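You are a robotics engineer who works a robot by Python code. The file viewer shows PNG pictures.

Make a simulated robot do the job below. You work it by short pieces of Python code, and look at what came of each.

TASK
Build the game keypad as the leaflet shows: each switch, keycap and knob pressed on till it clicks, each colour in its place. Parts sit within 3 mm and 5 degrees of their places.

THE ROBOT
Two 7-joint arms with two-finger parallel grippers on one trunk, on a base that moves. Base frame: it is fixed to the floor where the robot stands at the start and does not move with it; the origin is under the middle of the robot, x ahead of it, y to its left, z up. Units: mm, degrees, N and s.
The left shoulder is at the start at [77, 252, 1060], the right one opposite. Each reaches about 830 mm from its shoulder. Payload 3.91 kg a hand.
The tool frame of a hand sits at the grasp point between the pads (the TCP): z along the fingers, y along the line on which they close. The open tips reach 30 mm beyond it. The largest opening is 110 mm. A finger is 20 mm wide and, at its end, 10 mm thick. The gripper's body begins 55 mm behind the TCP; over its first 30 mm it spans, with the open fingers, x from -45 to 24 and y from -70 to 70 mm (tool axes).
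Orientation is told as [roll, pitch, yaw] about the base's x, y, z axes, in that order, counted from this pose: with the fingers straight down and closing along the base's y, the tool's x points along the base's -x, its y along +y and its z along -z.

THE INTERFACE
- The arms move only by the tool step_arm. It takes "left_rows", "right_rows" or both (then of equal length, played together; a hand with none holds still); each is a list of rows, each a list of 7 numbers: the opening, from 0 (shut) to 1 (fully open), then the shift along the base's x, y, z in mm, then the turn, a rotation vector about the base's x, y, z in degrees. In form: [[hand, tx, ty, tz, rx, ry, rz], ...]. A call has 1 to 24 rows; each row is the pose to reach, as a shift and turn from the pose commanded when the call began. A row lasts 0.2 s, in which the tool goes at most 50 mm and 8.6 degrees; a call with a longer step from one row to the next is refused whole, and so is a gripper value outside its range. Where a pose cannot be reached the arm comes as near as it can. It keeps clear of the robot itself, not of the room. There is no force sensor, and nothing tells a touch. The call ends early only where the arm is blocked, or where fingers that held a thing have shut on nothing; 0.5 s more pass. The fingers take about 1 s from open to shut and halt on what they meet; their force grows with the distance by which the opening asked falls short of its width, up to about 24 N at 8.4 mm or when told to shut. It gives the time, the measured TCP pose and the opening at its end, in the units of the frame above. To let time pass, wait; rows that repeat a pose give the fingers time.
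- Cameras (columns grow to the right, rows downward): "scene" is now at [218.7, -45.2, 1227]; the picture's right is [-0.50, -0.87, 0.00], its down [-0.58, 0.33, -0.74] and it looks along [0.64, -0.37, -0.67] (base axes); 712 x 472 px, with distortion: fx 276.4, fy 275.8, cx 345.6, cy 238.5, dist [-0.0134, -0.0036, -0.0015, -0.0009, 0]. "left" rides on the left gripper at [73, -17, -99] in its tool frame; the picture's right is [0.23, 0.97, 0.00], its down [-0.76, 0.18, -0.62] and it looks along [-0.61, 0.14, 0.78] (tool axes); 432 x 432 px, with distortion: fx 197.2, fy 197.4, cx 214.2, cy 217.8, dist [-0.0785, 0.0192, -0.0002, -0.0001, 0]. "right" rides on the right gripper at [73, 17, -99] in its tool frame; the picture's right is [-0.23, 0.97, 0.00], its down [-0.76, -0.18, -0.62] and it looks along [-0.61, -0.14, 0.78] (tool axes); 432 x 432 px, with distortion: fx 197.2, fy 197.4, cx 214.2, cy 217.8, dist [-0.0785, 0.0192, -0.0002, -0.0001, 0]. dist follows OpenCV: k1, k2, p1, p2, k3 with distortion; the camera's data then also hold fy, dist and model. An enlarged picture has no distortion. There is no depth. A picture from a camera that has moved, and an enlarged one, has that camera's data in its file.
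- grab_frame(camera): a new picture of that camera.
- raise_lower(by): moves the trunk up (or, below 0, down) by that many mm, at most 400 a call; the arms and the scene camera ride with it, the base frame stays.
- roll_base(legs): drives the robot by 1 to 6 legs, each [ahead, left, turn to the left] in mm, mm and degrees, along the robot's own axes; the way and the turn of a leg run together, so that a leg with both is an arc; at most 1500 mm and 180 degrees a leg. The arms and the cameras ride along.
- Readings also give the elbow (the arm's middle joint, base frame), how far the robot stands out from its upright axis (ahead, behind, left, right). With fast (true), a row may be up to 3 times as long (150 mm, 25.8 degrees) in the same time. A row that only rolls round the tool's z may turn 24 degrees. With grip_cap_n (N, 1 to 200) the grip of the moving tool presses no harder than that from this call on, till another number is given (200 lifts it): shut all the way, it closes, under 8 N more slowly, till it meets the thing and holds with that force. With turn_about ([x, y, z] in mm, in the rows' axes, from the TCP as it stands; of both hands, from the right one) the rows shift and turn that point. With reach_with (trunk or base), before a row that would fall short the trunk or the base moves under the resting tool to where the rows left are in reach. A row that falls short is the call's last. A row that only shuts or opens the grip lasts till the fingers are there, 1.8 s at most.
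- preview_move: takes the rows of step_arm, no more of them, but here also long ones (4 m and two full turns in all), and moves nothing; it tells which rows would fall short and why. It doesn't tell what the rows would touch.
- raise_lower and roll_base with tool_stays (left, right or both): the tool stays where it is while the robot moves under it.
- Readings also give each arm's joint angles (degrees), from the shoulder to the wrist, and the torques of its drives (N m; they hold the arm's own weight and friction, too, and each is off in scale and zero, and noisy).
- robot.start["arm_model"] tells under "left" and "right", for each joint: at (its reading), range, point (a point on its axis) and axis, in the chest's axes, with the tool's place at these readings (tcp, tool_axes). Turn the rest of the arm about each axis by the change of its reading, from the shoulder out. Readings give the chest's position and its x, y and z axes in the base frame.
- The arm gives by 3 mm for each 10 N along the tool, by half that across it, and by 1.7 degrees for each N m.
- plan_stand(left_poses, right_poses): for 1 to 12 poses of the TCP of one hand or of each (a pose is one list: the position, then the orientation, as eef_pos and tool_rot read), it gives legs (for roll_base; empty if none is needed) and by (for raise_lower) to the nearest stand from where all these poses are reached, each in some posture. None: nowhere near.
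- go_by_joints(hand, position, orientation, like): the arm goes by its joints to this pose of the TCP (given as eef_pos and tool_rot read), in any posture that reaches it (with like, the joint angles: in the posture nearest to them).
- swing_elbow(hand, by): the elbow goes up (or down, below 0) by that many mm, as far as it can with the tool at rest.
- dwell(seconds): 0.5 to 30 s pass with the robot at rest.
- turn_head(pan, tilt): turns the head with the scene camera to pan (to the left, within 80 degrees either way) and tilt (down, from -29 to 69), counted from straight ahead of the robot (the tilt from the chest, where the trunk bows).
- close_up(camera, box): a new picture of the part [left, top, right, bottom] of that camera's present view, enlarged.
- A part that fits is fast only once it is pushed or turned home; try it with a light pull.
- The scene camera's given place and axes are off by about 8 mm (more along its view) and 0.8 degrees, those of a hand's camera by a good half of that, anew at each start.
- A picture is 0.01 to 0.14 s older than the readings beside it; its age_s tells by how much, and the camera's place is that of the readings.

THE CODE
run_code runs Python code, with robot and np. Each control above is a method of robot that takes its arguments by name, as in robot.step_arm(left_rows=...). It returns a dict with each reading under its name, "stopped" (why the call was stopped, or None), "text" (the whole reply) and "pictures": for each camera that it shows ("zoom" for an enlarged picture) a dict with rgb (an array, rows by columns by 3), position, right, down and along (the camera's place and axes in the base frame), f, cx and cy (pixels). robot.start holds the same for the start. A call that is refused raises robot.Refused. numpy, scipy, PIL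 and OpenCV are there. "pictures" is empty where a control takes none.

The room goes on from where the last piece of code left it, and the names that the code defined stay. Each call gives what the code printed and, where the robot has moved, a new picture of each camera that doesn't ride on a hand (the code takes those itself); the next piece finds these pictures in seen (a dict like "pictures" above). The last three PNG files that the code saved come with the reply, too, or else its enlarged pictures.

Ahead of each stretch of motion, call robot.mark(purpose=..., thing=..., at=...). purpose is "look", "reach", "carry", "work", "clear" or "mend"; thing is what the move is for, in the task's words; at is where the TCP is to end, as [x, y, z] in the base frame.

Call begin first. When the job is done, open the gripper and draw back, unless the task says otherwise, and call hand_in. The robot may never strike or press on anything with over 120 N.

Request:
begin()

```text
The code runs in /workdir/runs/start0.
t: 0.0
left_eef_pos: [429.9, -43.2, 1079.1]
left_tool_rot: [0.1, 0.0, 0.1]
left_width: 110.0
left_joint angles: [133.5, 1.5, -65.7, 87.0, -79.2, 114.7, -89.6]
left_joint torques: [22.55, 0.28, 7.32, -1.21, 0.02, 0.0, 0.1]
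left_elbow: [400.1, 232.6, 1134.9]
right_eef_pos: [341.2, -402.9, 1139.7]
right_tool_rot: [0.1, 0.0, 0.0]
right_width: 109.9
right_joint angles: [38.3, 117.1, 26.7, 112.3, -50.9, 106.3, -146.7]
right_joint torques: [7.66, 10.8, 6.65, -4.91, -0.1, -0.01, 0.03]
right_elbow: [89.5, -542.7, 1225.3]
trunk travel left (down, up): [-322.0, 192.0]
robot x, y, heading: [1.2, 1.4, 0.0]
stands out: [487.0, 312.0, 318.0, 622.0]
chest position: [61.1, -0.6, 1071.0]
chest axes: [[0.8442, 0.0, -0.536], [0.0, 1.0, 0.0], [0.536, 0.0, 0.8442]]
head pan, tilt: [-29.7, 42.1]
at 0 s; pictures: scene
```

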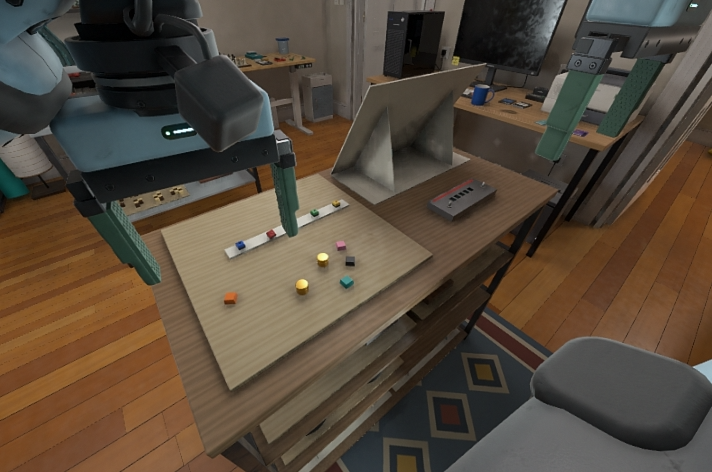

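```python
from PIL import Image
import json
print({k:(v if k not in('pictures','text') else None) for k,v in robot.start.items()})
def save(p,name):
    Image.fromarray(np.asarray(p['rgb']).astype('uint8')).save(name)
a=robot.close_up(camera='scene',box=[200,180,380,320]); save(a['pictures']['zoom'],'a.png'); print(a['text'])
b=robot.close_up(camera='scene',box=[410,160,520,235]); save(b['pictures']['zoom'],'b.png')
c=robot.close_up(camera='scene',box=[310,50,510,220]); save(c['pictures']['zoom'],'c.png')
print({k:v for k,v in a['pictures']['zoom'].items() if k!='rgb'}, a['pictures']['zoom']['rgb'].shape)
```

```text
{'stopped': None, 'text': None, 't': 0.0, 'left_eef_pos': [429.9, -43.2, 1079.1], 'left_tool_rot': [0.1, 0.0, 0.1], 'left_width': 110.0, 'left_joint angles': [133.5, 1.5, -65.7, 87.0, -79.2, 114.7, -89.6], 'left_joint torques': [22.55, 0.28, 7.32, -1.21, 0.02, 0.0, 0.1], 'left_elbow': [400.1, 232.6, 1134.9], 'right_eef_pos': [341.2, -402.9, 1139.7], 'right_tool_rot': [0.1, 0.0, 0.0], 'right_width': 109.9, 'right_joint angles': [38.3, 117.1, 26.7, 112.3, -50.9, 106.3, -146.7], 'right_joint torques': [7.66, 10.8, 6.65, -4.91, -0.1, -0.01, 0.03], 'right_elbow': [89.5, -542.7, 1225.3], 'trunk travel left (down, up)': [-322.0, 192.0], 'robot x, y, heading': [1.2, 1.4, 0.0], 'stands out': [487.0, 312.0, 318.0, 622.0], 'chest position': [61.1, -0.6, 1071.0], 'chest axes': [[0.8442, 0.0, -0.536], [0.0, 1.0, 0.0], [0.536, 0.0, 0.8442]], 'head pan, tilt': [-29.7, 42.1], 'pictures': None, 'arm_model': {'left': {'at': [133.48, 1.46, -65.73, 87.02, -79.19, 114.65, -89.58], 'range': [[-66.0, 170.0], [-23.0, 147.0], [-147.0, 147.0], [2.0, 144.0], [-164.0, 164.0], [-115.0, 115.0], [-172.0, 172.0]], 'point': [[20.0, 182.0, 0.0], [20.0, 252.0, 0.0], [92.4, 254.5, 68.7], [253.4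, 233.1, 238.3], [253.2, 146.0, 292.8], [205.6, -43.9, 365.8], [235.0, -43.9, 319.4]], 'axis': [[0.0, -1.0, 0.0], [-0.688, 0.0, 0.7257], [-0.7254, -0.0254, -0.6878], [0.6348, -0.411, -0.6543], [0.228, 0.9087, -0.3496], [0.8443, -0.0056, 0.5359], [-0.5359, 0.0002, 0.8443]], 'slides': [False, False, False, False, False, False, False], 'tcp': [307.4, -43.9, 205.4], 'tool_axes': [[-0.8443, -0.0016, -0.5359], [-0.0013, 1.0, -0.001], [0.5359, -0.0002, -0.8443]]}, 'right': {'at': [38.3, 117.08, 26.67, 112.29, -50.95, 106.3, -146.74], 'range': [[-66.0, 170.0], [-23.0, 147.0], [-147.0, 147.0], [2.0, 144.0], [-164.0, 164.0], [-115.0, 115.0], [-172.0, 172.0]], 'point': [[20.0, -182.0, 0.0], [20.0, -252.0, 0.0], [-8.2, -340.9, 35.7], [-60.3, -542.2, 144.9], [-11.2, -512.8, 230.3], [98.9, -402.7, 369.6], [128.3, -402.7, 323.2]], 'axis': [[0.0, -1.0, 0.0], [-0.7848, 0.0, -0.6197], [-0.2821, -0.8904, 0.3572], [-0.8454, 0.4067, 0.3462], [0.5267, 0.5269, 0.6671], [-0.4636, 0.8358, -0.2941], [0.536, 0.0002, -0.8442]], 'slides': [False, False, False, False, False, False, False], 'tcp': [200.7, -402.7, 209.2], 'tool_axes': [[-0.8442, -0.0007, -0.536], [-0.0007, 1.0, -0.0002], [0.536, 0.0002, -0.8442]]}}}
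3.37 times; it has an f, cx and cy of its own
{'position': array([ 218.7,  -45.2, 1227. ]), 'right': array([-0.4955, -0.8686,  0.    ]), 'down': array([-0.5829,  0.3325, -0.7414]), 'along': array([ 0.644 , -0.3673, -0.6711]), 'f': 931.1, 'cx': 544.2, 'cy': 197.5, 'age_s': 0.05} (475, 712, 3)
at 0 s; pictures: a.png, b.png, c.png
```

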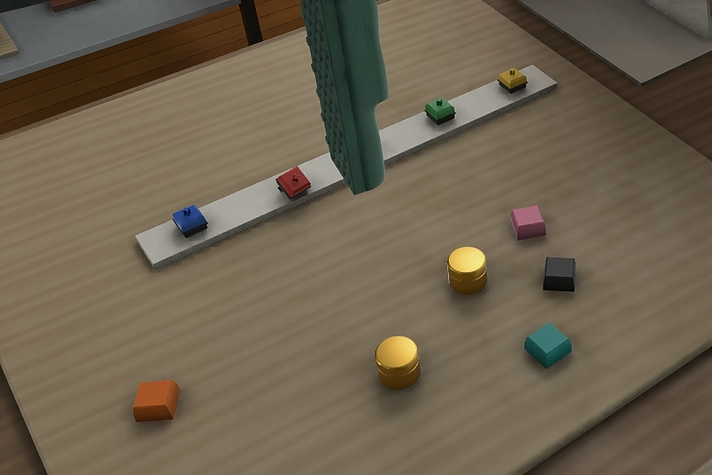

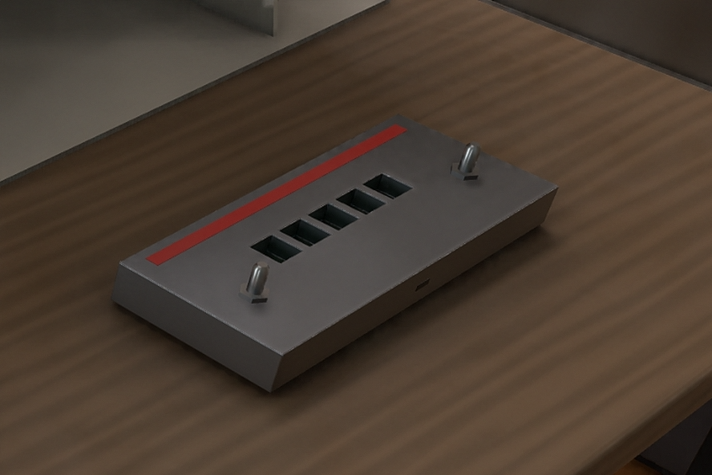

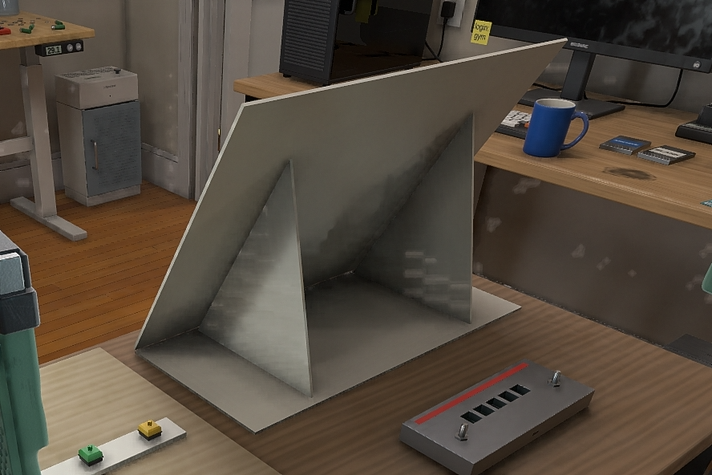

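```python
L0=robot.grab_frame(camera='left')['pictures']['left']; R0=robot.grab_frame(camera='right')['pictures']['right']; S0=robot.grab_frame(camera='scene')['pictures']['scene']
def saveup(p,name,k=2):
    im=Image.fromarray(np.asarray(p['rgb']).astype('uint8')); im.resize((int(im.width*k),int(im.height*k)),Image.LANCZOS).save(name)
saveup(L0,'a.png');saveup(R0,'b.png');saveup(S0,'c.png')
for p in (L0,R0,S0): print({k:v for k,v in p.items() if k!='rgb'})
```

```text
{'position': array([ 356.2,  -61.6, 1177. ]), 'right': array([-2.286e-01,  9.736e-01,  2.000e-04]), 'down': array([0.762 , 0.1788, 0.6224]), 'along': array([ 0.6059,  0.1425, -0.7826]), 'f': 197.2, 'cx': 214.2, 'cy': 217.8, 'fy': 197.4, 'dist': array([-0.0785,  0.0192, -0.0002, -0.0001,  0.    ]), 'model': 'radial', 'age_s': 0.049}
{'position': array([ 269.6, -385.7, 1237.5]), 'right': array([0.2246, 0.9745, 0.0016]), 'down': array([ 0.7622, -0.1767,  0.6228]), 'along': array([ 0.6071, -0.1386, -0.7824]), 'f': 197.2, 'cx': 214.2, 'cy': 217.8, 'fy': 197.4, 'dist': array([-0.0785,  0.0192, -0.0002, -0.0001,  0.    ]), 'model': 'radial', 'age_s': 0.037}
{'position': array([ 218.7,  -45.2, 1227. ]), 'right': array([-0.4955, -0.8686,  0.    ]), 'down': array([-0.5829,  0.3325, -0.7414]), 'along': array([ 0.644 , -0.3673, -0.6711]), 'f': 276.4, 'cx': 345.6, 'cy': 238.5, 'fy': 275.8, 'dist': array([-0.0134, -0.0036, -0.0015, -0.0009,  0.    ]), 'model': 'radial', 'age_s': 0.05}
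at 0 s; pictures: a.png, b.png, c.png
```

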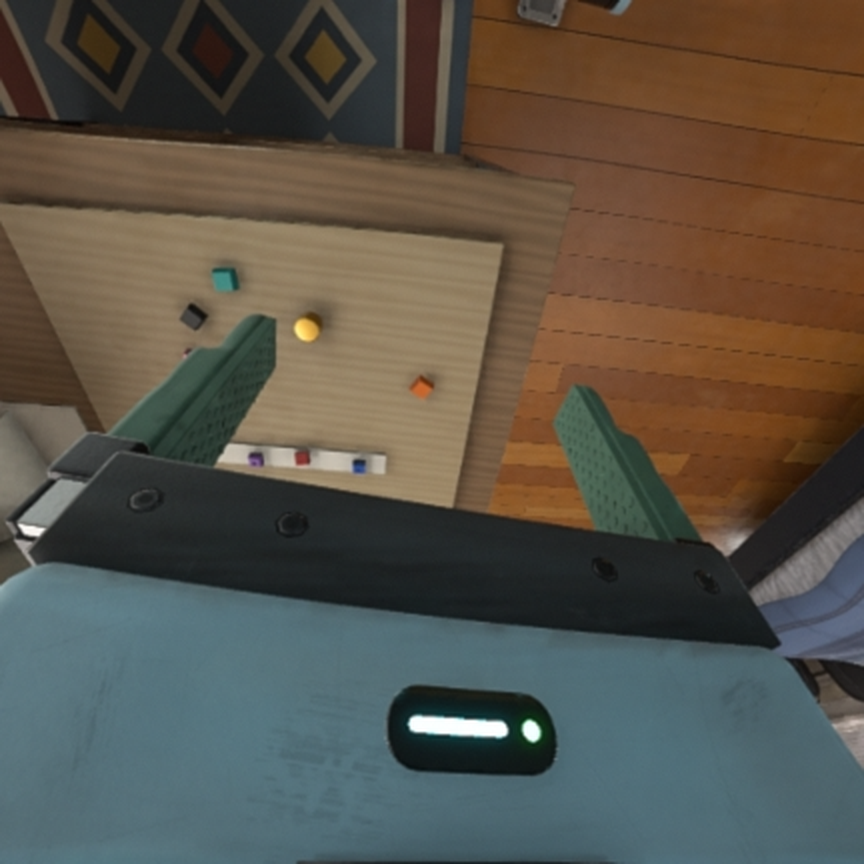

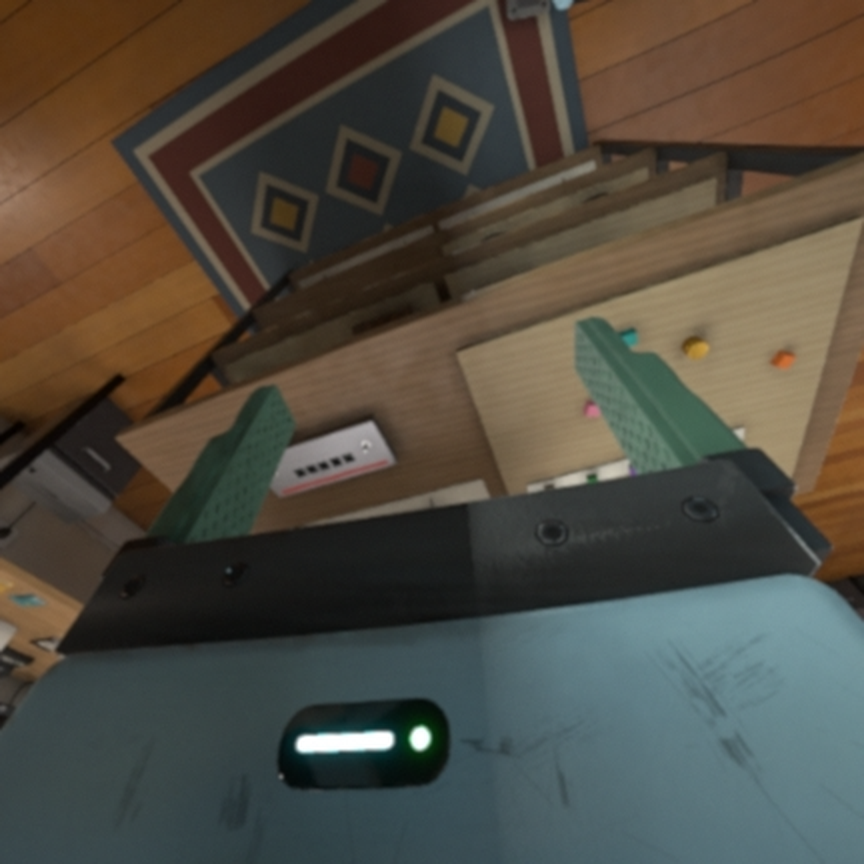

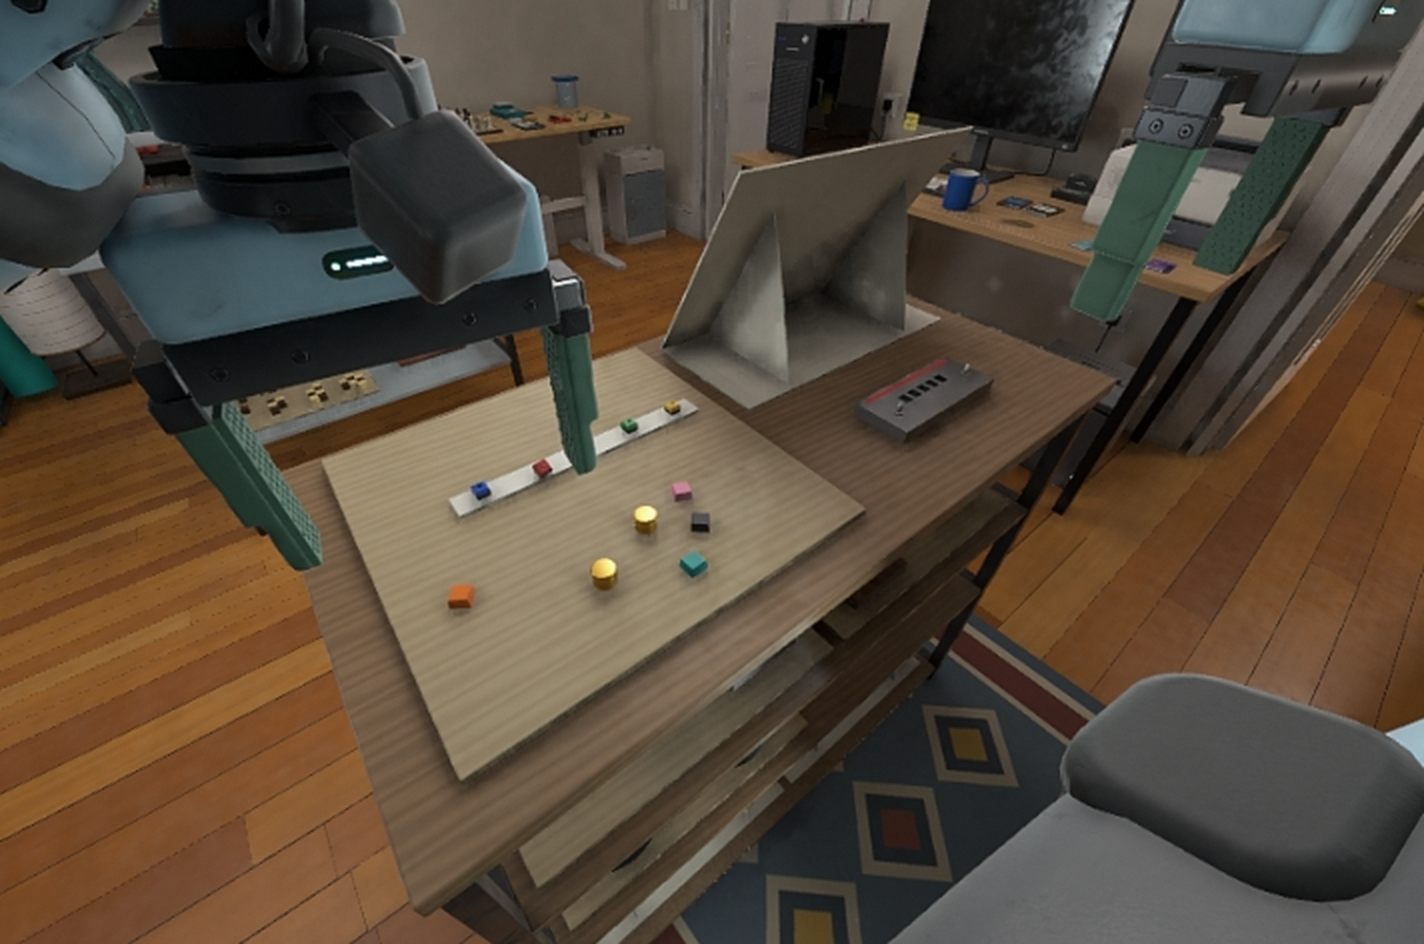

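```python
import cv2
from scipy.spatial.transform import Rotation as Rot
from scipy.optimize import least_squares
np.set_printoptions(precision=2,suppress=True,linewidth=160)
def Kof(p): return np.array([[p['f'],0,p['cx']],[0,p.get('fy',p['f']),p['cy']],[0,0,1.]])
def Dof(p): return np.asarray(p.get('dist',np.zeros(5)),float)
def Rof(p):
    M=np.stack([p['right'],p['down'],p['along']],1).astype(float); u,s,vt=np.linalg.svd(M); return u@vt
def ray(p,uv):
    n=cv2.undistortPointsIter(np.array([[uv]],float),Kof(p),Dof(p),None,None,(cv2.TERM_CRITERIA_COUNT|cv2.TERM_CRITERIA_EPS,50,1e-9))[0,0]
    d=Rof(p)@np.array([n[0],n[1],1.]); return np.asarray(p['position'],float),d/np.linalg.norm(d)
def onz(p,uv,z):
    o,d=ray(p,uv); return o+d*(z-o[2])/d[2]
def proj(p,X):
    X=np.atleast_2d(np.asarray(X,float)); c=(X-p['position'])@Rof(p)
    return cv2.projectPoints(c,np.zeros(3),np.zeros(3),Kof(p),Dof(p))[0][:,0]
def tri(obs):
    A=np.zeros((3,3));b=np.zeros(3);rs=[ray(p,uv) for p,uv in obs]
    for o,d in rs:
        M=np.eye(3)-np.outer(d,d);A+=M;b+=M@o
    X=np.linalg.solve(A,b)
    return X,np.array([np.linalg.norm(np.cross(X-o,d)) for o,d in rs])
h=lambda u,v:((u+.5)/2-.5,(v+.5)/2-.5)
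print('orange',tri([(S0,h(461,596)),(L0,h(422,387)),(R0,h(783,360))]))
print('knob',tri([(S0,h(604,572)),(L0,h(307,327)),(R0,h(696,348))]))
print('teal',tri([(S0,h(693,563)),(L0,h(225,279))]))
print('pink',tri([(S0,h(682,490)),(R0,h(592,409))]))
print('matc',tri([(S0,h(863,511)),(R0,h(458,352))]))
print('matc2',tri([(S0,h(461,779)),(L0,h(502,243))]))
print('tablec',tri([(S0,h(415,908)),(L0,h(574,183))]))
print('tablec2',tri([(S0,h(1118,377)),(R0,h(116,437))]))
```

```text
orange (array([565.79, -16.28, 829.95]), array([3.54, 3.9 , 1.95]))
knob (array([ 521.22, -132.92,  839.49]), array([3.95, 3.84, 1.29]))
teal (array([ 488.09, -202.56,  845.14]), array([2.78, 2.78]))
pink (array([ 591.2 , -245.57,  827.21]), array([0.62, 0.62]))
matc (array([ 480.41, -399.01,  816.43]), array([1.02, 1.02]))
matc2 (array([415.66,  18.75, 824.07]), array([3.66, 3.66]))
tablec (array([359.79,  62.36, 812.99]), array([3.47, 3.47]))
tablec2 (array([ 499.79, -900.85,  812.77]), array([0.67, 0.67]))
at 0 s; pictures: none, as the robot has not moved
```

```python
def topview(p,z,xr,yr,s=1.0):
    # picture: up=+x, left=+y
    xs=np.arange(xr[1],xr[0],-1/s); ys=np.arange(yr[1],yr[0],-1/s)
    X,Y=np.meshgrid(xs,ys,indexing='ij'); P=np.stack([X,Y,np.full_like(X,z)],-1).reshape(-1,3)
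    c=(P-p['position'])@Rof(p)
    x=c[:,0]/c[:,2];y=c[:,1]/c[:,2];k1,k2,p1,p2,k3=Dof(p);r2=x*x+y*y;g=1+k1*r2+k2*r2*r2
    xd=x*g+2*p1*x*y+p2*(r2+2*x*x);yd=y*g+p1*(r2+2*y*y)+2*p2*x*y
    K=Kof(p);u=K[0,0]*xd+K[0,2];v=K[1,1]*yd+K[1,2];bad=(c[:,2]<=0)|(r2>4);u[bad]=-9
    return cv2.remap(np.asarray(p['rgb']).astype('uint8'),u.reshape(X.shape).astype('f4'),v.reshape(X.shape).astype('f4'),cv2.INTER_CUBIC)
Image.fromarray(topview(S0,812,(300,1100),(-1000,200),1)).save('a.png')
zt=812
for n,uv in dict(standFL=(664,347),standBL=(750,406),standBR=(941,318),tableFarR=(912,296),tableFarL=(285,470)).items(): print(n,onz(S0,h(*uv),zt))
```

```text
standFL [ 893.96 -382.13  812.  ]
standBL [ 700.29 -407.57  812.  ]
standBR [ 754.1  -825.18  812.  ]
tableFarR [ 839.37 -847.48  812.  ]
tableFarL [857.55 125.16 812.  ]
at 0 s; pictures: a.png
```

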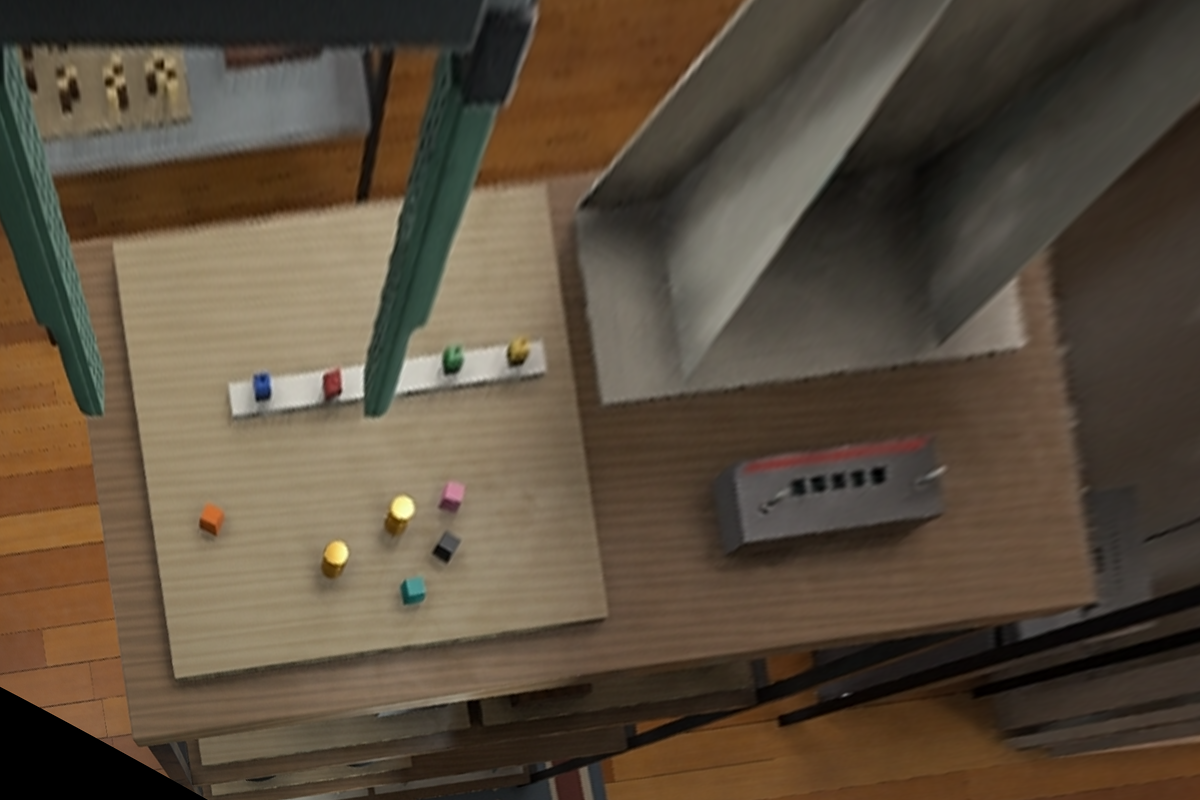

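```python
print('base part',tri([(L0,h(541,22)),(R0,h(528,16))]))
for z in (0,50,100,200): print(z,onz(L0,h(541,24),z),onz(R0,h(528,18),z),onz(L0,h(620,12),z),onz(R0,h(562,8),z))
# leaflet top corners: lie in vertical planes through the base's side edges
FL=onz(S0,h(664,347),812);BL=onz(S0,h(750,406),812);BR=onz(S0,h(941,318),812)
v=(BL-BR)/np.linalg.norm(BL-BR)
for P,uv in ((BL,(739,170)),(BR,(970,128))):
    o,d=ray(S0,h(*uv)); t=((P-o)@v)/(d@v); print('top',o+t*d)
a=robot.close_up(camera='left',box=[200,0,400,120])['pictures']['zoom'];save(a,'a.png')
b=robot.close_up(camera='right',box=[180,0,432,130])['pictures']['zoom'];save(b,'b.png')
c=robot.close_up(camera='left',box=[110,200,200,260])['pictures']['zoom'];save(c,'c.png')
```

```text
base part (array([ -153.9 ,   278.83, -1430.51]), array([95.17, 95.17]))
0 [102.21 128.74   0.  ] [ 102.97 -114.83    0.  ] [ 43.52 286.51   0.  ] [102.96 -38.74   0.  ]
50 [113.   120.65  50.  ] [ 109.7  -125.78   50.  ] [ 56.8  271.72  50.  ] [109.69 -52.75  50.  ]
100 [123.79 112.57 100.  ] [ 116.43 -136.72  100.  ] [ 70.08 256.93 100.  ] [116.43 -66.77 100.  ]
200 [145.37  96.4  200.  ] [ 129.9  -158.61  200.  ] [ 96.65 227.35 200.  ] [129.89 -94.81 200.  ]
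top [ 745.14 -401.79 1081.14]
top [ 797.83 -819.55 1077.27]
at 0 s; pictures: a.png, b.png, c.png
```

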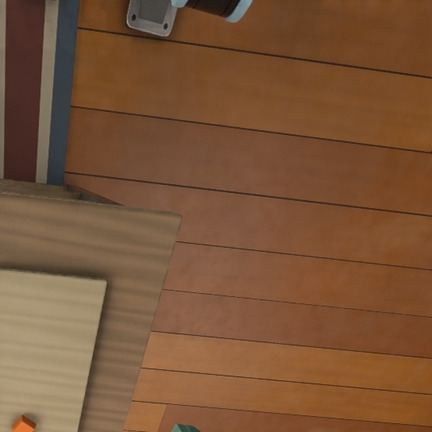

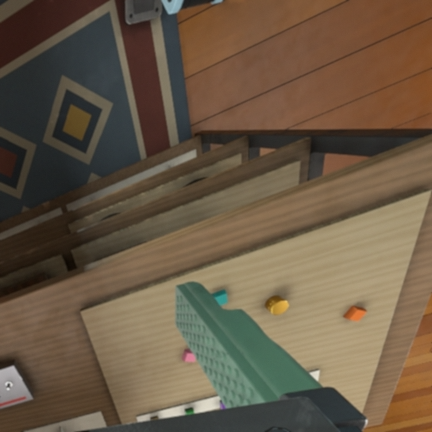

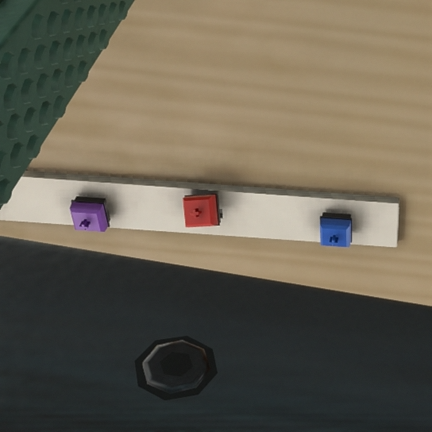

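```python
def zoom(cam,cx,cy,w):
    W,H=(712,472) if cam=='scene' else (432,432)
    hh=w*H/W
    l=int(round(min(max(cx-w/2,0),W-w)));t=int(round(min(max(cy-hh/2,0),H-hh)))
    return robot.close_up(camera=cam,box=[l,t,min(W,l+int(w)),min(H,t+int(round(hh)))])['pictures']['zoom']
a=zoom('scene',256,240,60);saveup(a,'a.png',1.5)
b=zoom('left',152,230,70);saveup(b,'b.png',2.5)
c=zoom('scene',325,208,50);saveup(c,'c.png',1.5)
```

```text
at 0 s; pictures: a.png, b.png, c.png
```

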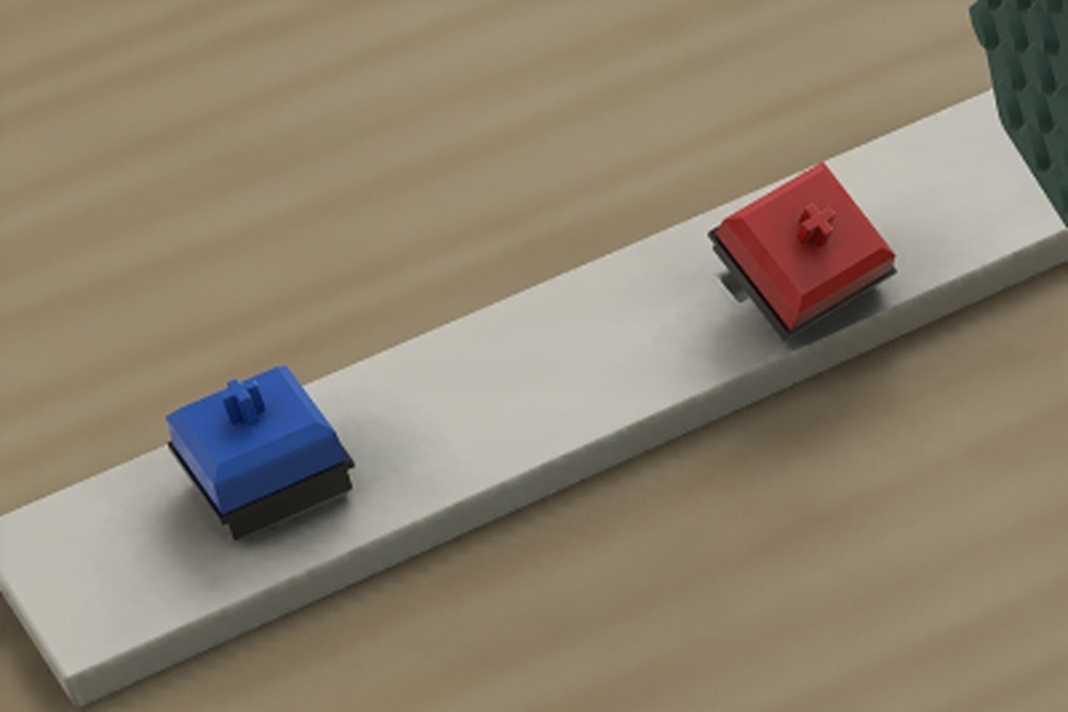

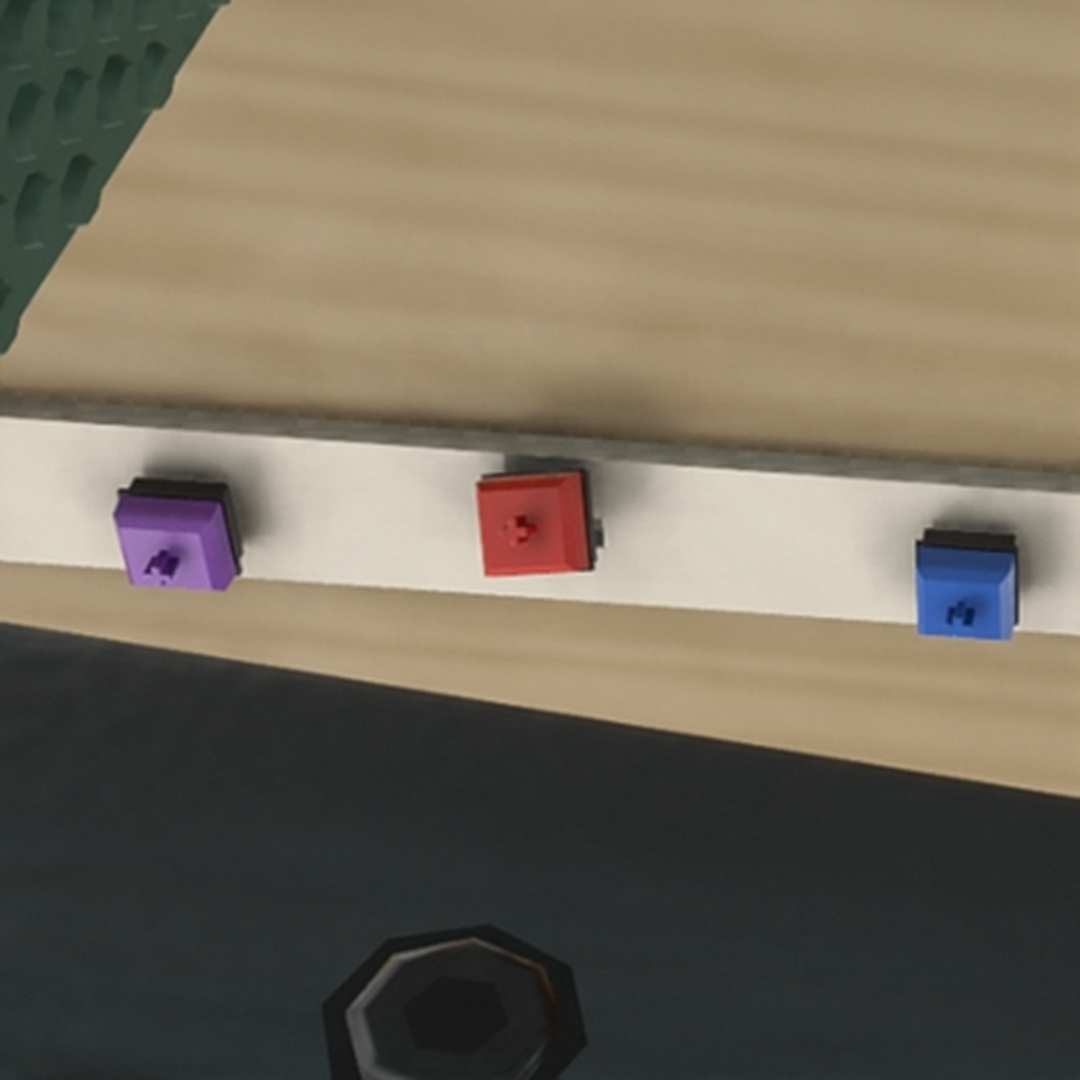

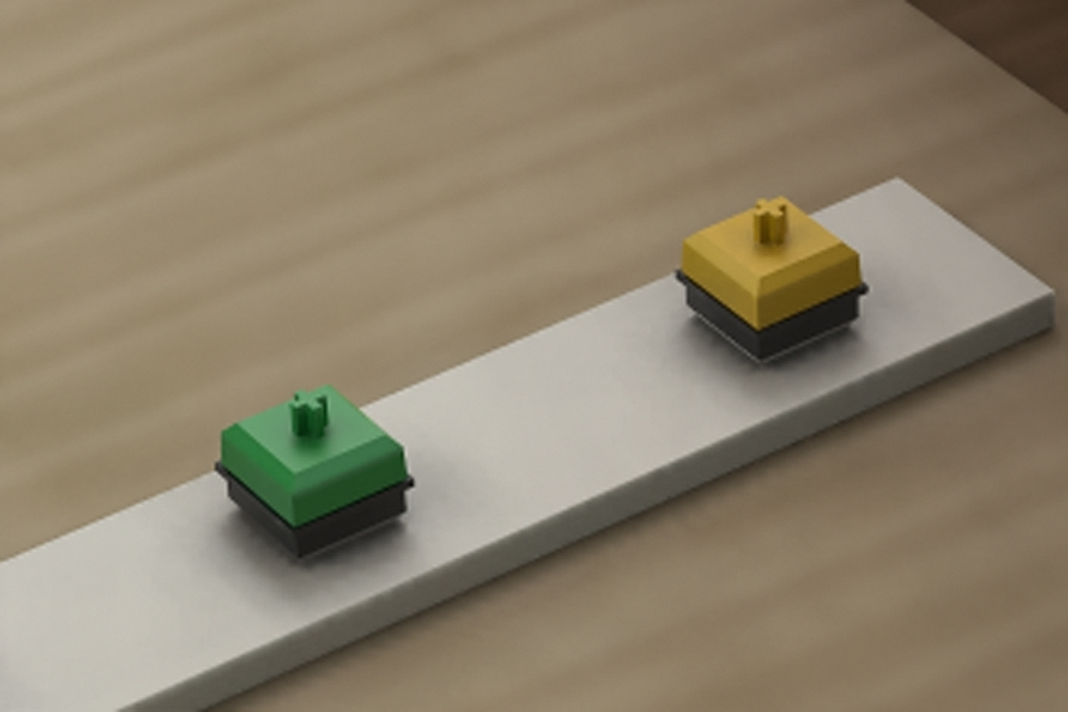

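```python
for z in (0,100,200,300,400,500,600,700,800,900):
    out=[]
    for y in (-250,-125,0,125,250):
        best=999
        for p in (L0,R0):
            for x in range(0,500,5):
                c=(np.array([x,y,z])-p['position'])@Rof(p)
                if c[2]<=0 or np.hypot(c[0],c[1])/c[2]>1.9: continue
                u,v_=proj(p,[x,y,z])[0]
                if 0<=u<432 and 0<=v_<432: best=min(best,x);break
        out.append(best)
    print(z,out)
AM=robot.start['arm_model']
R_DOWN=np.diag([-1.,1,-1])
def Rtool(rpy): return Rot.from_euler('xyz',rpy,degrees=True).as_matrix()@R_DOWN
def rpy_of(R): return Rot.from_matrix(R@R_DOWN).as_euler('xyz',degrees=True)
def fk(hand,q,cp,ca):
    m=AM[hand];R=np.eye(3);t=np.zeros(3);pts=[];axs=[]
    for i in range(7):
        a=np.array(m['axis'][i]);a/=np.linalg.norm(a);p=np.array(m['point'][i])
        pts.append(R@p+t);axs.append(R@a)
        Ri=Rot.from_rotvec(a*np.radians(q[i]-m['at'][i])).as_matrix()
        t=t+R@(p-Ri@p);R=R@Ri
    C=np.array(ca).T
    return C@(R@np.array(m['tcp'])+t)+cp, C@R@np.array(m['tool_axes']).T, np.array(pts)@C.T+cp, np.array(axs)@C.T
st=robot.start
for hd in('left','right'):
    r=fk(hd,st[hd+'_joint angles'],np.array(st['chest position']),st['chest axes']);print(r[0],rpy_of(r[1]));print(r[2])
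for yaw in (98,-82,8):
    print(yaw,robot.plan_stand(right_poses=[[600,-600,850,0,0,yaw],[700,-62,850,0,0,yaw],[566,-16,850,0,0,yaw],[600,-690,850,0,0,yaw]])['text'])
    print(yaw,robot.plan_stand(left_poses=[[600,-600,850,0,0,yaw],[700,-62,850,0,0,yaw],[566,-16,850,0,0,yaw],[600,-690,850,0,0,yaw]])['text'])
```

```text
0 [45, 75, 100, 70, 40]
100 [65, 95, 120, 90, 60]
200 [90, 115, 140, 110, 80]
300 [110, 135, 160, 130, 100]
400 [130, 155, 180, 150, 120]
500 [150, 175, 205, 170, 140]
600 [170, 200, 225, 195, 165]
700 [190, 220, 245, 215, 185]
800 [210, 240, 265, 235, 250]
900 [230, 260, 285, 255, 350]
[ 430.98  -44.11 1079.97] [-0.   -0.01  0.13]
[[  77.98  181.4  1060.28]
 [  77.98  251.4  1060.28]
 [ 175.92  253.97 1079.5 ]
 [ 402.73  232.74 1136.48]
 [ 431.84  145.7  1182.66]
 [ 430.94  -44.14 1269.94]
 [ 430.91  -44.13 1215.01]]
[ 342.54 -403.06 1140.18] [0.03 0.   0.03]
[[  77.98 -182.6  1060.28]
 [  77.98 -252.6  1060.28]
 [  73.31 -341.48 1105.56]
 [  87.84 -542.74 1225.76]
 [ 175.04 -513.29 1271.56]
 [ 342.59 -403.1  1330.15]
 [ 342.54 -403.09 1275.23]]
98 legs: [[75.0, -150.0, 0.0], [0.0, 0.0, 30.0]]
by: 0.0
98 legs: [[150.0, -525.0, 0.0], [0.0, 0.0, -15.0]]
by: 0.0
-82 legs: [[75.0, -150.0, 0.0], [0.0, 0.0, 30.0]]
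by: 0.0
-82 legs: [[150.0, -525.0, 0.0], [0.0, 0.0, -15.0]]
by: 0.0
8 legs: [[75.0, -150.0, 0.0], [0.0, 0.0, 30.0]]
by: 0.0
8 legs: [[150.0, -525.0, 0.0], [0.0, 0.0, -15.0]]
by: 0.0
at 0 s; pictures: scene
```

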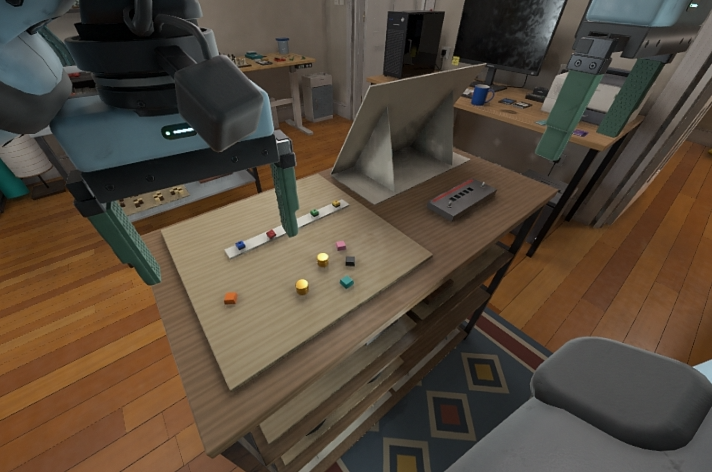

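```python
state=dict(robot.start)
cmd={hd:dict(p=np.array(state[hd+'_eef_pos'],float),R=Rtool(state[hd+'_tool_rot']),g=1.0) for hd in('left','right')}
def rv(R): return Rot.from_matrix(R).as_rotvec(degrees=True)
def smooth(n,ease=0.3):
    # trapezoid speed profile, n rows
    t=(np.arange(n)+.5)/n; w=np.minimum(1,np.minimum(t,1-t)/ease+0.25); return np.cumsum(w)/w.sum()
def rows_line(hd,p1,rpy0,rpy1,g1,n,bulge=np.zeros(3)):
    c=cmd[hd];out=[]
    for s in smooth(n,0.15):
        p=c['p']+(np.array(p1)-c['p'])*s+np.array(bulge)*4*s*(1-s); R=Rtool(np.array(rpy0)+(np.array(rpy1)-np.array(rpy0))*s)
        out.append([c['g']+(g1-c['g'])*s,*(p-c['p']),*rv(R@c['R'].T)])
    return [[float(x) for x in r] for r in out]
sh=np.array([78,-252.6,1060])
for az,el in((-12,25),(-15,24),(-18,22)):
    w=sh+622*np.array([np.cos(np.radians(el))*np.cos(np.radians(az)),np.cos(np.radians(el))*np.sin(np.radians(az)),np.sin(np.radians(el))])
    print(az,el,w,w-[0,0,190])
rr=rows_line('right',[628,-400,1126],[0,0,0],[0,0,-178],1,24)
lr=rows_line('left',[250,400,1000],[0,0,0],[0,0,60],1,24)
print(robot.preview_move(left_rows=lr,right_rows=rr)['text'])
```

```text
-12 25 [ 629.4  -369.8  1322.87] [ 629.4  -369.8  1132.87]
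-15 24 [ 626.86 -399.67 1312.99] [ 626.86 -399.67 1122.99]
-18 22 [ 626.48 -430.81 1293.01] [ 626.48 -430.81 1103.01]
right hand would fall short: row 24 (row 24: joint 2, 6 at its end (1 is at the shoulder); short by 5.0 mm and 3.0 degrees; another posture of the arm reaches the last pose; with reach_with the robot looks for a place from which the rows are in reach)
at 0 s; pictures: scene
```

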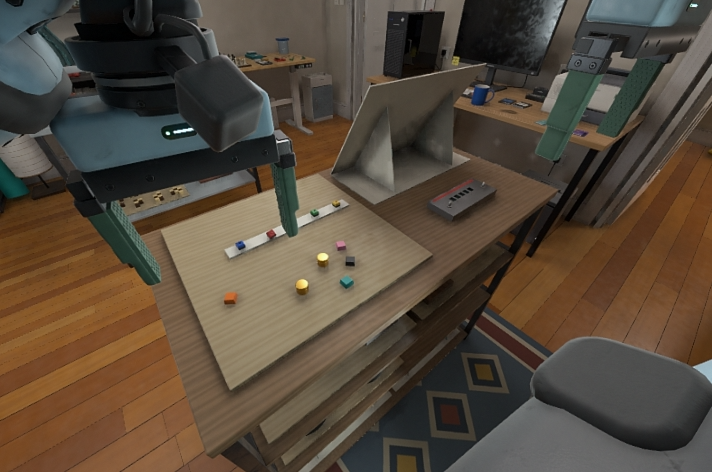

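```python
TH=8.0
Rz=lambda a:Rot.from_euler('z',a,degrees=True).as_matrix()
RT=Rz(TH)
BU,BV=150,-190
def corners_rel():
    return np.array([[832,-503,812],[832,-923,812],[682,-503,1080],[682,-923,1080],[682,-713,1080],[757,-713,946]],float)-[BU,BV,0]
camT=np.array([73,17,-99.]);camR=np.array([[-.23,.97,0],[-.76,-.18,-.62],[-.61,-.14,.78]]).T
u_,s_,vt_=np.linalg.svd(camR);camR=u_@vt_
cp0=np.array(st['chest position']);ca0=st['chest axes']
def view(q):
    p,R,pts,ax=fk('right',q,cp0,ca0);o=p+R@camT;Rc=R@camR
    C=corners_rel();c=(C-o)@Rc
    uv=cv2.projectPoints(c,np.zeros(3),np.zeros(3),Kof(R0),Dof(R0))[0][:,0]
    n=np.array([.873,0,.488]);d=o-C;res=(d**2).sum(1)/np.maximum(d@n,1)/1183
    return p,R,pts,o,uv,res
def cost(q):
    p,R,pts,o,uv,res=view(q)
    lim=np.interp(uv[:,0],[0,60,380,432],[280,268,222,215])
    r=[*(res*3),*(np.maximum(0,uv[:,1]-lim+5)*.1),*(np.maximum(0,8-uv).ravel()*.1),*(np.maximum(0,uv[:,0]-424)*.1)]
    for s in(-1,1):
        tip=p+R@[0,s*65,30]; r.append(max(0,1135-tip[2])*.3)
    return r
rg=np.array(AM['right']['range']);lo=rg[:,0]+4;hi=rg[:,1]-4;lo[3]=22
best=[]
rng=np.random.default_rng(0)
for k in range(12):
    q0=np.clip(np.array([100,40,-20,40,-50,100,0])+rng.normal(0,30,7),lo+1,hi-1)
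    s=least_squares(cost,q0,bounds=(lo,hi),max_nfev=80);best.append((s.cost,s.x))
best.sort(key=lambda x:x[0])
for c_,q in best[:4]:
    p,R,pts,o,uv,res=view(q);print(round(c_,1),q,'\n',p,rpy_of(R),o,res,'\n',uv.ravel())
```

```text
5.4 [126.14  26.72 -42.17  22.   -21.17  21.89  56.84] 
 [ 833.65 -434.   1273.93] [-150.85  -57.93  157.24] [ 782.45 -448.72 1161.76] [0.49 0.7  0.29 0.49 0.24 0.27] 
 [118.58 254.71 333.83 225.34   7.09   9.46 424.82  14.13 244.21  10.97 238.06 159.57]
5.4 [128.57  28.51 -58.37  22.     1.4   21.37  48.72] 
 [ 833.66 -433.98 1273.91] [-150.84  -57.93  157.24] [ 782.46 -448.7  1161.75] [0.49 0.7  0.29 0.49 0.24 0.27] 
 [118.58 254.71 333.83 225.34   7.08   9.43 424.82  14.13 244.22  10.96 238.06 159.57]
165.1 [65.47 36.89  0.56 67.73 23.97 69.06  9.32] 
 [ 564.18 -525.3  1094.89] [-174.25   -7.02  172.77] [ 624.79 -525.94  986.52] [1.9  1.84 1.5  1.44 0.41 0.05] 
 [ -6.98 207.01 417.48 148.89 522.6  221.95 -74.66 303.93 225.07 266.18 159.   -30.64]
361.3 [ 91.52  52.47 -16.9   36.35 -13.94  96.76 -24.36] 
 [ 569.13 -542.91 1110.15] [-131.02   32.76  136.73] [ 600.94 -660.1  1084.22] [2.74 1.17 1.7  0.14 0.32 0.52] 
 [474.6  276.04 -79.61  62.14 256.91 231.09 436.97  -9.13 223.61 274.52 487.54 347.57]
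at 0 s; pictures: none, as the robot has not moved
```

```python
def view(q):
    p,R,pts,ax=fk('right',q,cp0,ca0);o=p+R@camT;Rc=R@camR
    C=corners_rel();c=(C-o)@Rc
    cn=c/np.linalg.norm(c,axis=1)[:,None]
    c2=cn.copy();c2[:,2]=np.maximum(c2[:,2],.45)
    uv=cv2.projectPoints(c2,np.zeros(3),np.zeros(3),Kof(R0),Dof(R0))[0][:,0]
    n=np.array([.873,0,.488]);d=o-C;res=(d**2).sum(1)/np.maximum(d@n,20)/1183
    return p,R,pts,o,uv,res,cn[:,2]
def cost(q):
    p,R,pts,o,uv,res,cz=view(q)
    lim=np.interp(uv[:,0],[0,60,380,432],[280,268,222,215])
    r=[*(res*3),*(np.maximum(0,uv[:,1]-lim+5)*.1),*(np.maximum(0,8-uv).ravel()*.1),*(np.maximum(0,uv[:,0]-424)*.1),*(np.maximum(0,.5-cz)*50)]
    for s in(-1,1):
        tip=p+R@[0,s*65,30]; r.append(max(0,1130-tip[2])*.3)
    return r
for BU,BV in((150,-190),(150,-300),(150,-460)):
    best=[]
    for k in range(8):
        q0=np.clip(np.array([130,30,-20,30,-30,100,0])+rng.normal(0,20,7),lo+1,hi-1)
        s=least_squares(cost,q0,bounds=(lo,hi),max_nfev=80);best.append((s.cost,s.x))
    best.sort(key=lambda x:x[0])
    for c_,q in best[:1]:
        p,R,pts,o,uv,res,cz=view(q);print(BU,BV,round(c_,1),q,'\n',p,rpy_of(R),o,res,'\n',uv.ravel())
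```

```text
150 -190 10.4 [ 153.66   28.2  -103.     22.    -85.33  110.89  -14.61] 
 [ 627.49 -462.12 1164.24] [   4.43    4.35 -174.07] [ 693.31 -464.65 1269.51] [0.84 1.02 0.31 0.49 0.24 0.42] 
 [128.81 110.79 331.24  80.9  106.96 256.7  424.38 210.4  268.42 234.19 245.06 146.94]
150 -300 8.9 [ 155.87   21.24 -120.31   23.74  -62.68  110.86   -3.48] 
 [ 635.77 -379.55 1160.49] [   0.57    0.83 -177.18] [ 708.04 -392.02 1260.69] [0.83 0.89 0.35 0.41 0.22 0.38] 
 [124.38 107.93 335.69  64.19 103.17 256.78 424.18 211.42 254.83 236.43 237.23 143.76]
150 -460 8.3 [ 155.59    8.4  -122.71   23.93  -52.3   111.     10.49] 
 [ 642.67 -238.05 1160.02] [  -0.06   -1.25 -177.84] [ 718.4  -252.3  1257.39] [0.83 0.83 0.37 0.38 0.22 0.37] 
 [116.6  107.85 328.94  60.18  96.95 258.   409.35 213.61 241.77 238.51 227.02 144.76]
at 0 s; pictures: none, as the robot has not moved
```

```python
BU,BV=150,-190
q0=np.array(st['right_joint angles']);q1=np.array([153.66,28.2,-103,22,-85.33,110.89,-14.61])
for s in np.linspace(0,1,11):
    p,R,pts,ax=fk('right',q0+(q1-q0)*s,cp0,ca0);print(round(s,1),p,R[:,2],pts[3])
def ik(hd,p,R,q0,cp,ca,w=0.02):
    rg=np.array(AM[hd]['range'])
    def f(q):
        a,b,_,_=fk(hd,q,cp,ca);return np.r_[a-p,rv(b@R.T)*3,(q-q0)*w]
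    s=least_squares(f,np.clip(q0,rg[:,0]+1,rg[:,1]-1),bounds=(rg[:,0],rg[:,1]));return s.x,np.abs(s.fun[:6]).max()
for n,(u,v_) in dict(orange=(558,-95),blue=(685,-159),yellow=(685,-404),teal=(461,-274),pad=(509,-687),kn=(490,-760)).items():
    q,e=ik('right',np.array([u-BU,v_-BV,860]),Rtool([0,0,90]),np.array([120,30,-75,80,-80,90,90.]),cp0,ca0);print(n,q,round(e,2),fk('right',q,cp0,ca0)[2][3])
lr=rows_line('left',[260,350,1000],[0,0,0],[0,0,50],1,14,bulge=[30,0,0])
print(robot.preview_move(left_rows=lr)['text'])
```

```text
0.0 [ 342.54 -403.06 1140.18] [-0.  0. -1.] [  87.84 -542.74 1225.76]
0.1 [ 355.35 -469.08 1131.12] [ 0.08  0.19 -0.98] [  72.6  -566.52 1174.67]
0.2 [ 372.79 -521.25 1100.2 ] [ 0.14  0.35 -0.93] [  77.91 -580.95 1122.28]
0.3 [ 401.23 -550.86 1056.48] [ 0.17  0.48 -0.86] [ 102.74 -585.45 1076.37]
0.4 [ 441.22 -555.56 1012.52] [ 0.14  0.57 -0.81] [ 143.2  -579.91 1043.76]
0.5 [ 488.12 -539.71  979.61] [ 0.09  0.61 -0.79] [ 193.15 -564.74 1029.31]
0.6 [ 535.3  -512.62  965.21] [ 0.03  0.59 -0.81] [ 245.23 -540.8  1035.21]
0.7 [ 577.2  -485.24  973.46] [-0.03  0.51 -0.86] [ 291.93 -509.28 1060.79]
0.8 [ 609.97 -466.38 1007.42] [-0.04  0.37 -0.93] [ 326.74 -471.63 1102.74]
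0.9 [ 629.33 -459.65 1070.39] [-0.    0.17 -0.99] [ 344.93 -429.41 1155.84]
1.0 [ 627.48 -462.14 1164.21] [ 0.08 -0.07 -0.99] [ 344.05 -384.15 1213.76]
orange [ 156.83  -13.34 -125.16   94.31  -49.9    51.57  172.  ] 0.03 [ 350.24 -152.   1225.84]
blue [118.95   5.   -86.91  77.15 -93.99  91.95 161.99] 0.01 [ 411.61 -251.82 1041.68]
yellow [116.05  42.37 -83.1   99.73 -94.21  93.34 146.96] 0.01 [ 342.65 -454.91 1034.31]
teal [ 170.      7.28 -136.78  133.44  -55.72   35.29  172.  ] 17.55 [ 318.55 -274.43 1291.16]
pad [113.09  97.64 -83.46 119.99 -90.28  87.05 112.44] 0.01 [  64.   -586.41 1066.  ]
kn [113.43 103.15 -84.59 111.16 -89.31  86.15  98.09] 0.01 [  32.3  -583.46 1070.33]
left hand would fall short: row 13, 14 (row 13: joint 4 at its end (1 is at the shoulder); short by 23.0 mm and 2.0 degrees; the last pose is in reach with the trunk moved by -50.0 mm; with reach_with the robot looks for a place from which the rows are in reach)
at 0 s; pictures: scene
```

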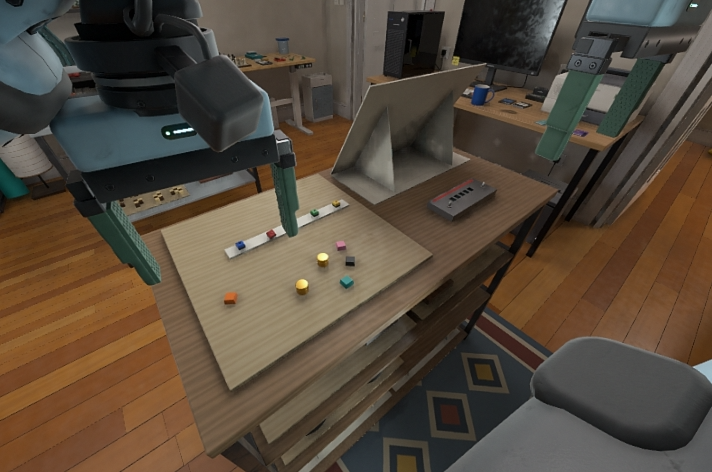

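```python
for P,yaw in (([520,-480,1000],-150),([540,-500,1000],-170),([500,-480,980],-150),([560,-480,1020],-170)):
  for qq in ([100,55,-65,80,-80,108,-30.],[90,60,-50,80,-70,110,-30.]):
    q1,e=ik('right',np.array(P),Rtool([0,0,yaw]),np.array(qq),cp0,ca0)
    path=np.array([fk('right',q0+(q1-q0)*s,cp0,ca0)[0] for s in np.linspace(0,1,21)])
    print(P,q1,round(e,2),path.min(0),path.max(0))
lr=rows_line('left',[310,400,970],[0,0,0],[0,0,50],1,14,bulge=[30,0,0])
print(robot.preview_move(left_rows=lr)['text'])
```

```text
[520, -480, 1000] [118.13  64.44 -60.81  84.66 -94.55 115.   -11.25] 0.0 [ 342.54 -531.31  991.74] [ 520.   -403.06 1140.18]
[520, -480, 1000] [118.13  64.44 -60.81  84.66 -94.55 115.   -11.25] 0.01 [ 342.54 -531.31  991.74] [ 520.   -403.06 1140.18]
[540, -500, 1000] [119.15  61.58 -61.01  76.5  -98.19 114.93   2.72] 0.0 [ 342.54 -548.21  987.73] [ 540.   -403.06 1140.18]
[540, -500, 1000] [119.02  61.54 -60.81  76.5  -98.28 115.     2.71] 0.01 [ 342.54 -548.32  987.79] [ 540.   -403.06 1140.18]
[500, -480, 980] [113.2   68.54 -58.6   90.95 -93.24 112.84  -9.16] 0.0 [ 342.54 -524.27  978.56] [ 500.   -403.06 1140.18]
[500, -480, 980] [108.77  67.4  -52.34  90.95 -95.3  115.    -9.34] 0.01 [ 342.54 -525.92  979.05] [ 500.   -403.06 1140.18]
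[560, -480, 1020] [125.62  57.09 -66.9   71.85 -96.76 115.     3.63] 0.0 [ 342.54 -543.95  993.6 ] [ 560.   -403.06 1140.18]
[560, -480, 1020] [125.61  57.09 -66.89  71.85 -96.76 115.     3.63] 0.01 [ 342.54 -543.95  993.61] [ 560.   -403.06 1140.18]
every row is in reach
at 0 s; pictures: scene
```

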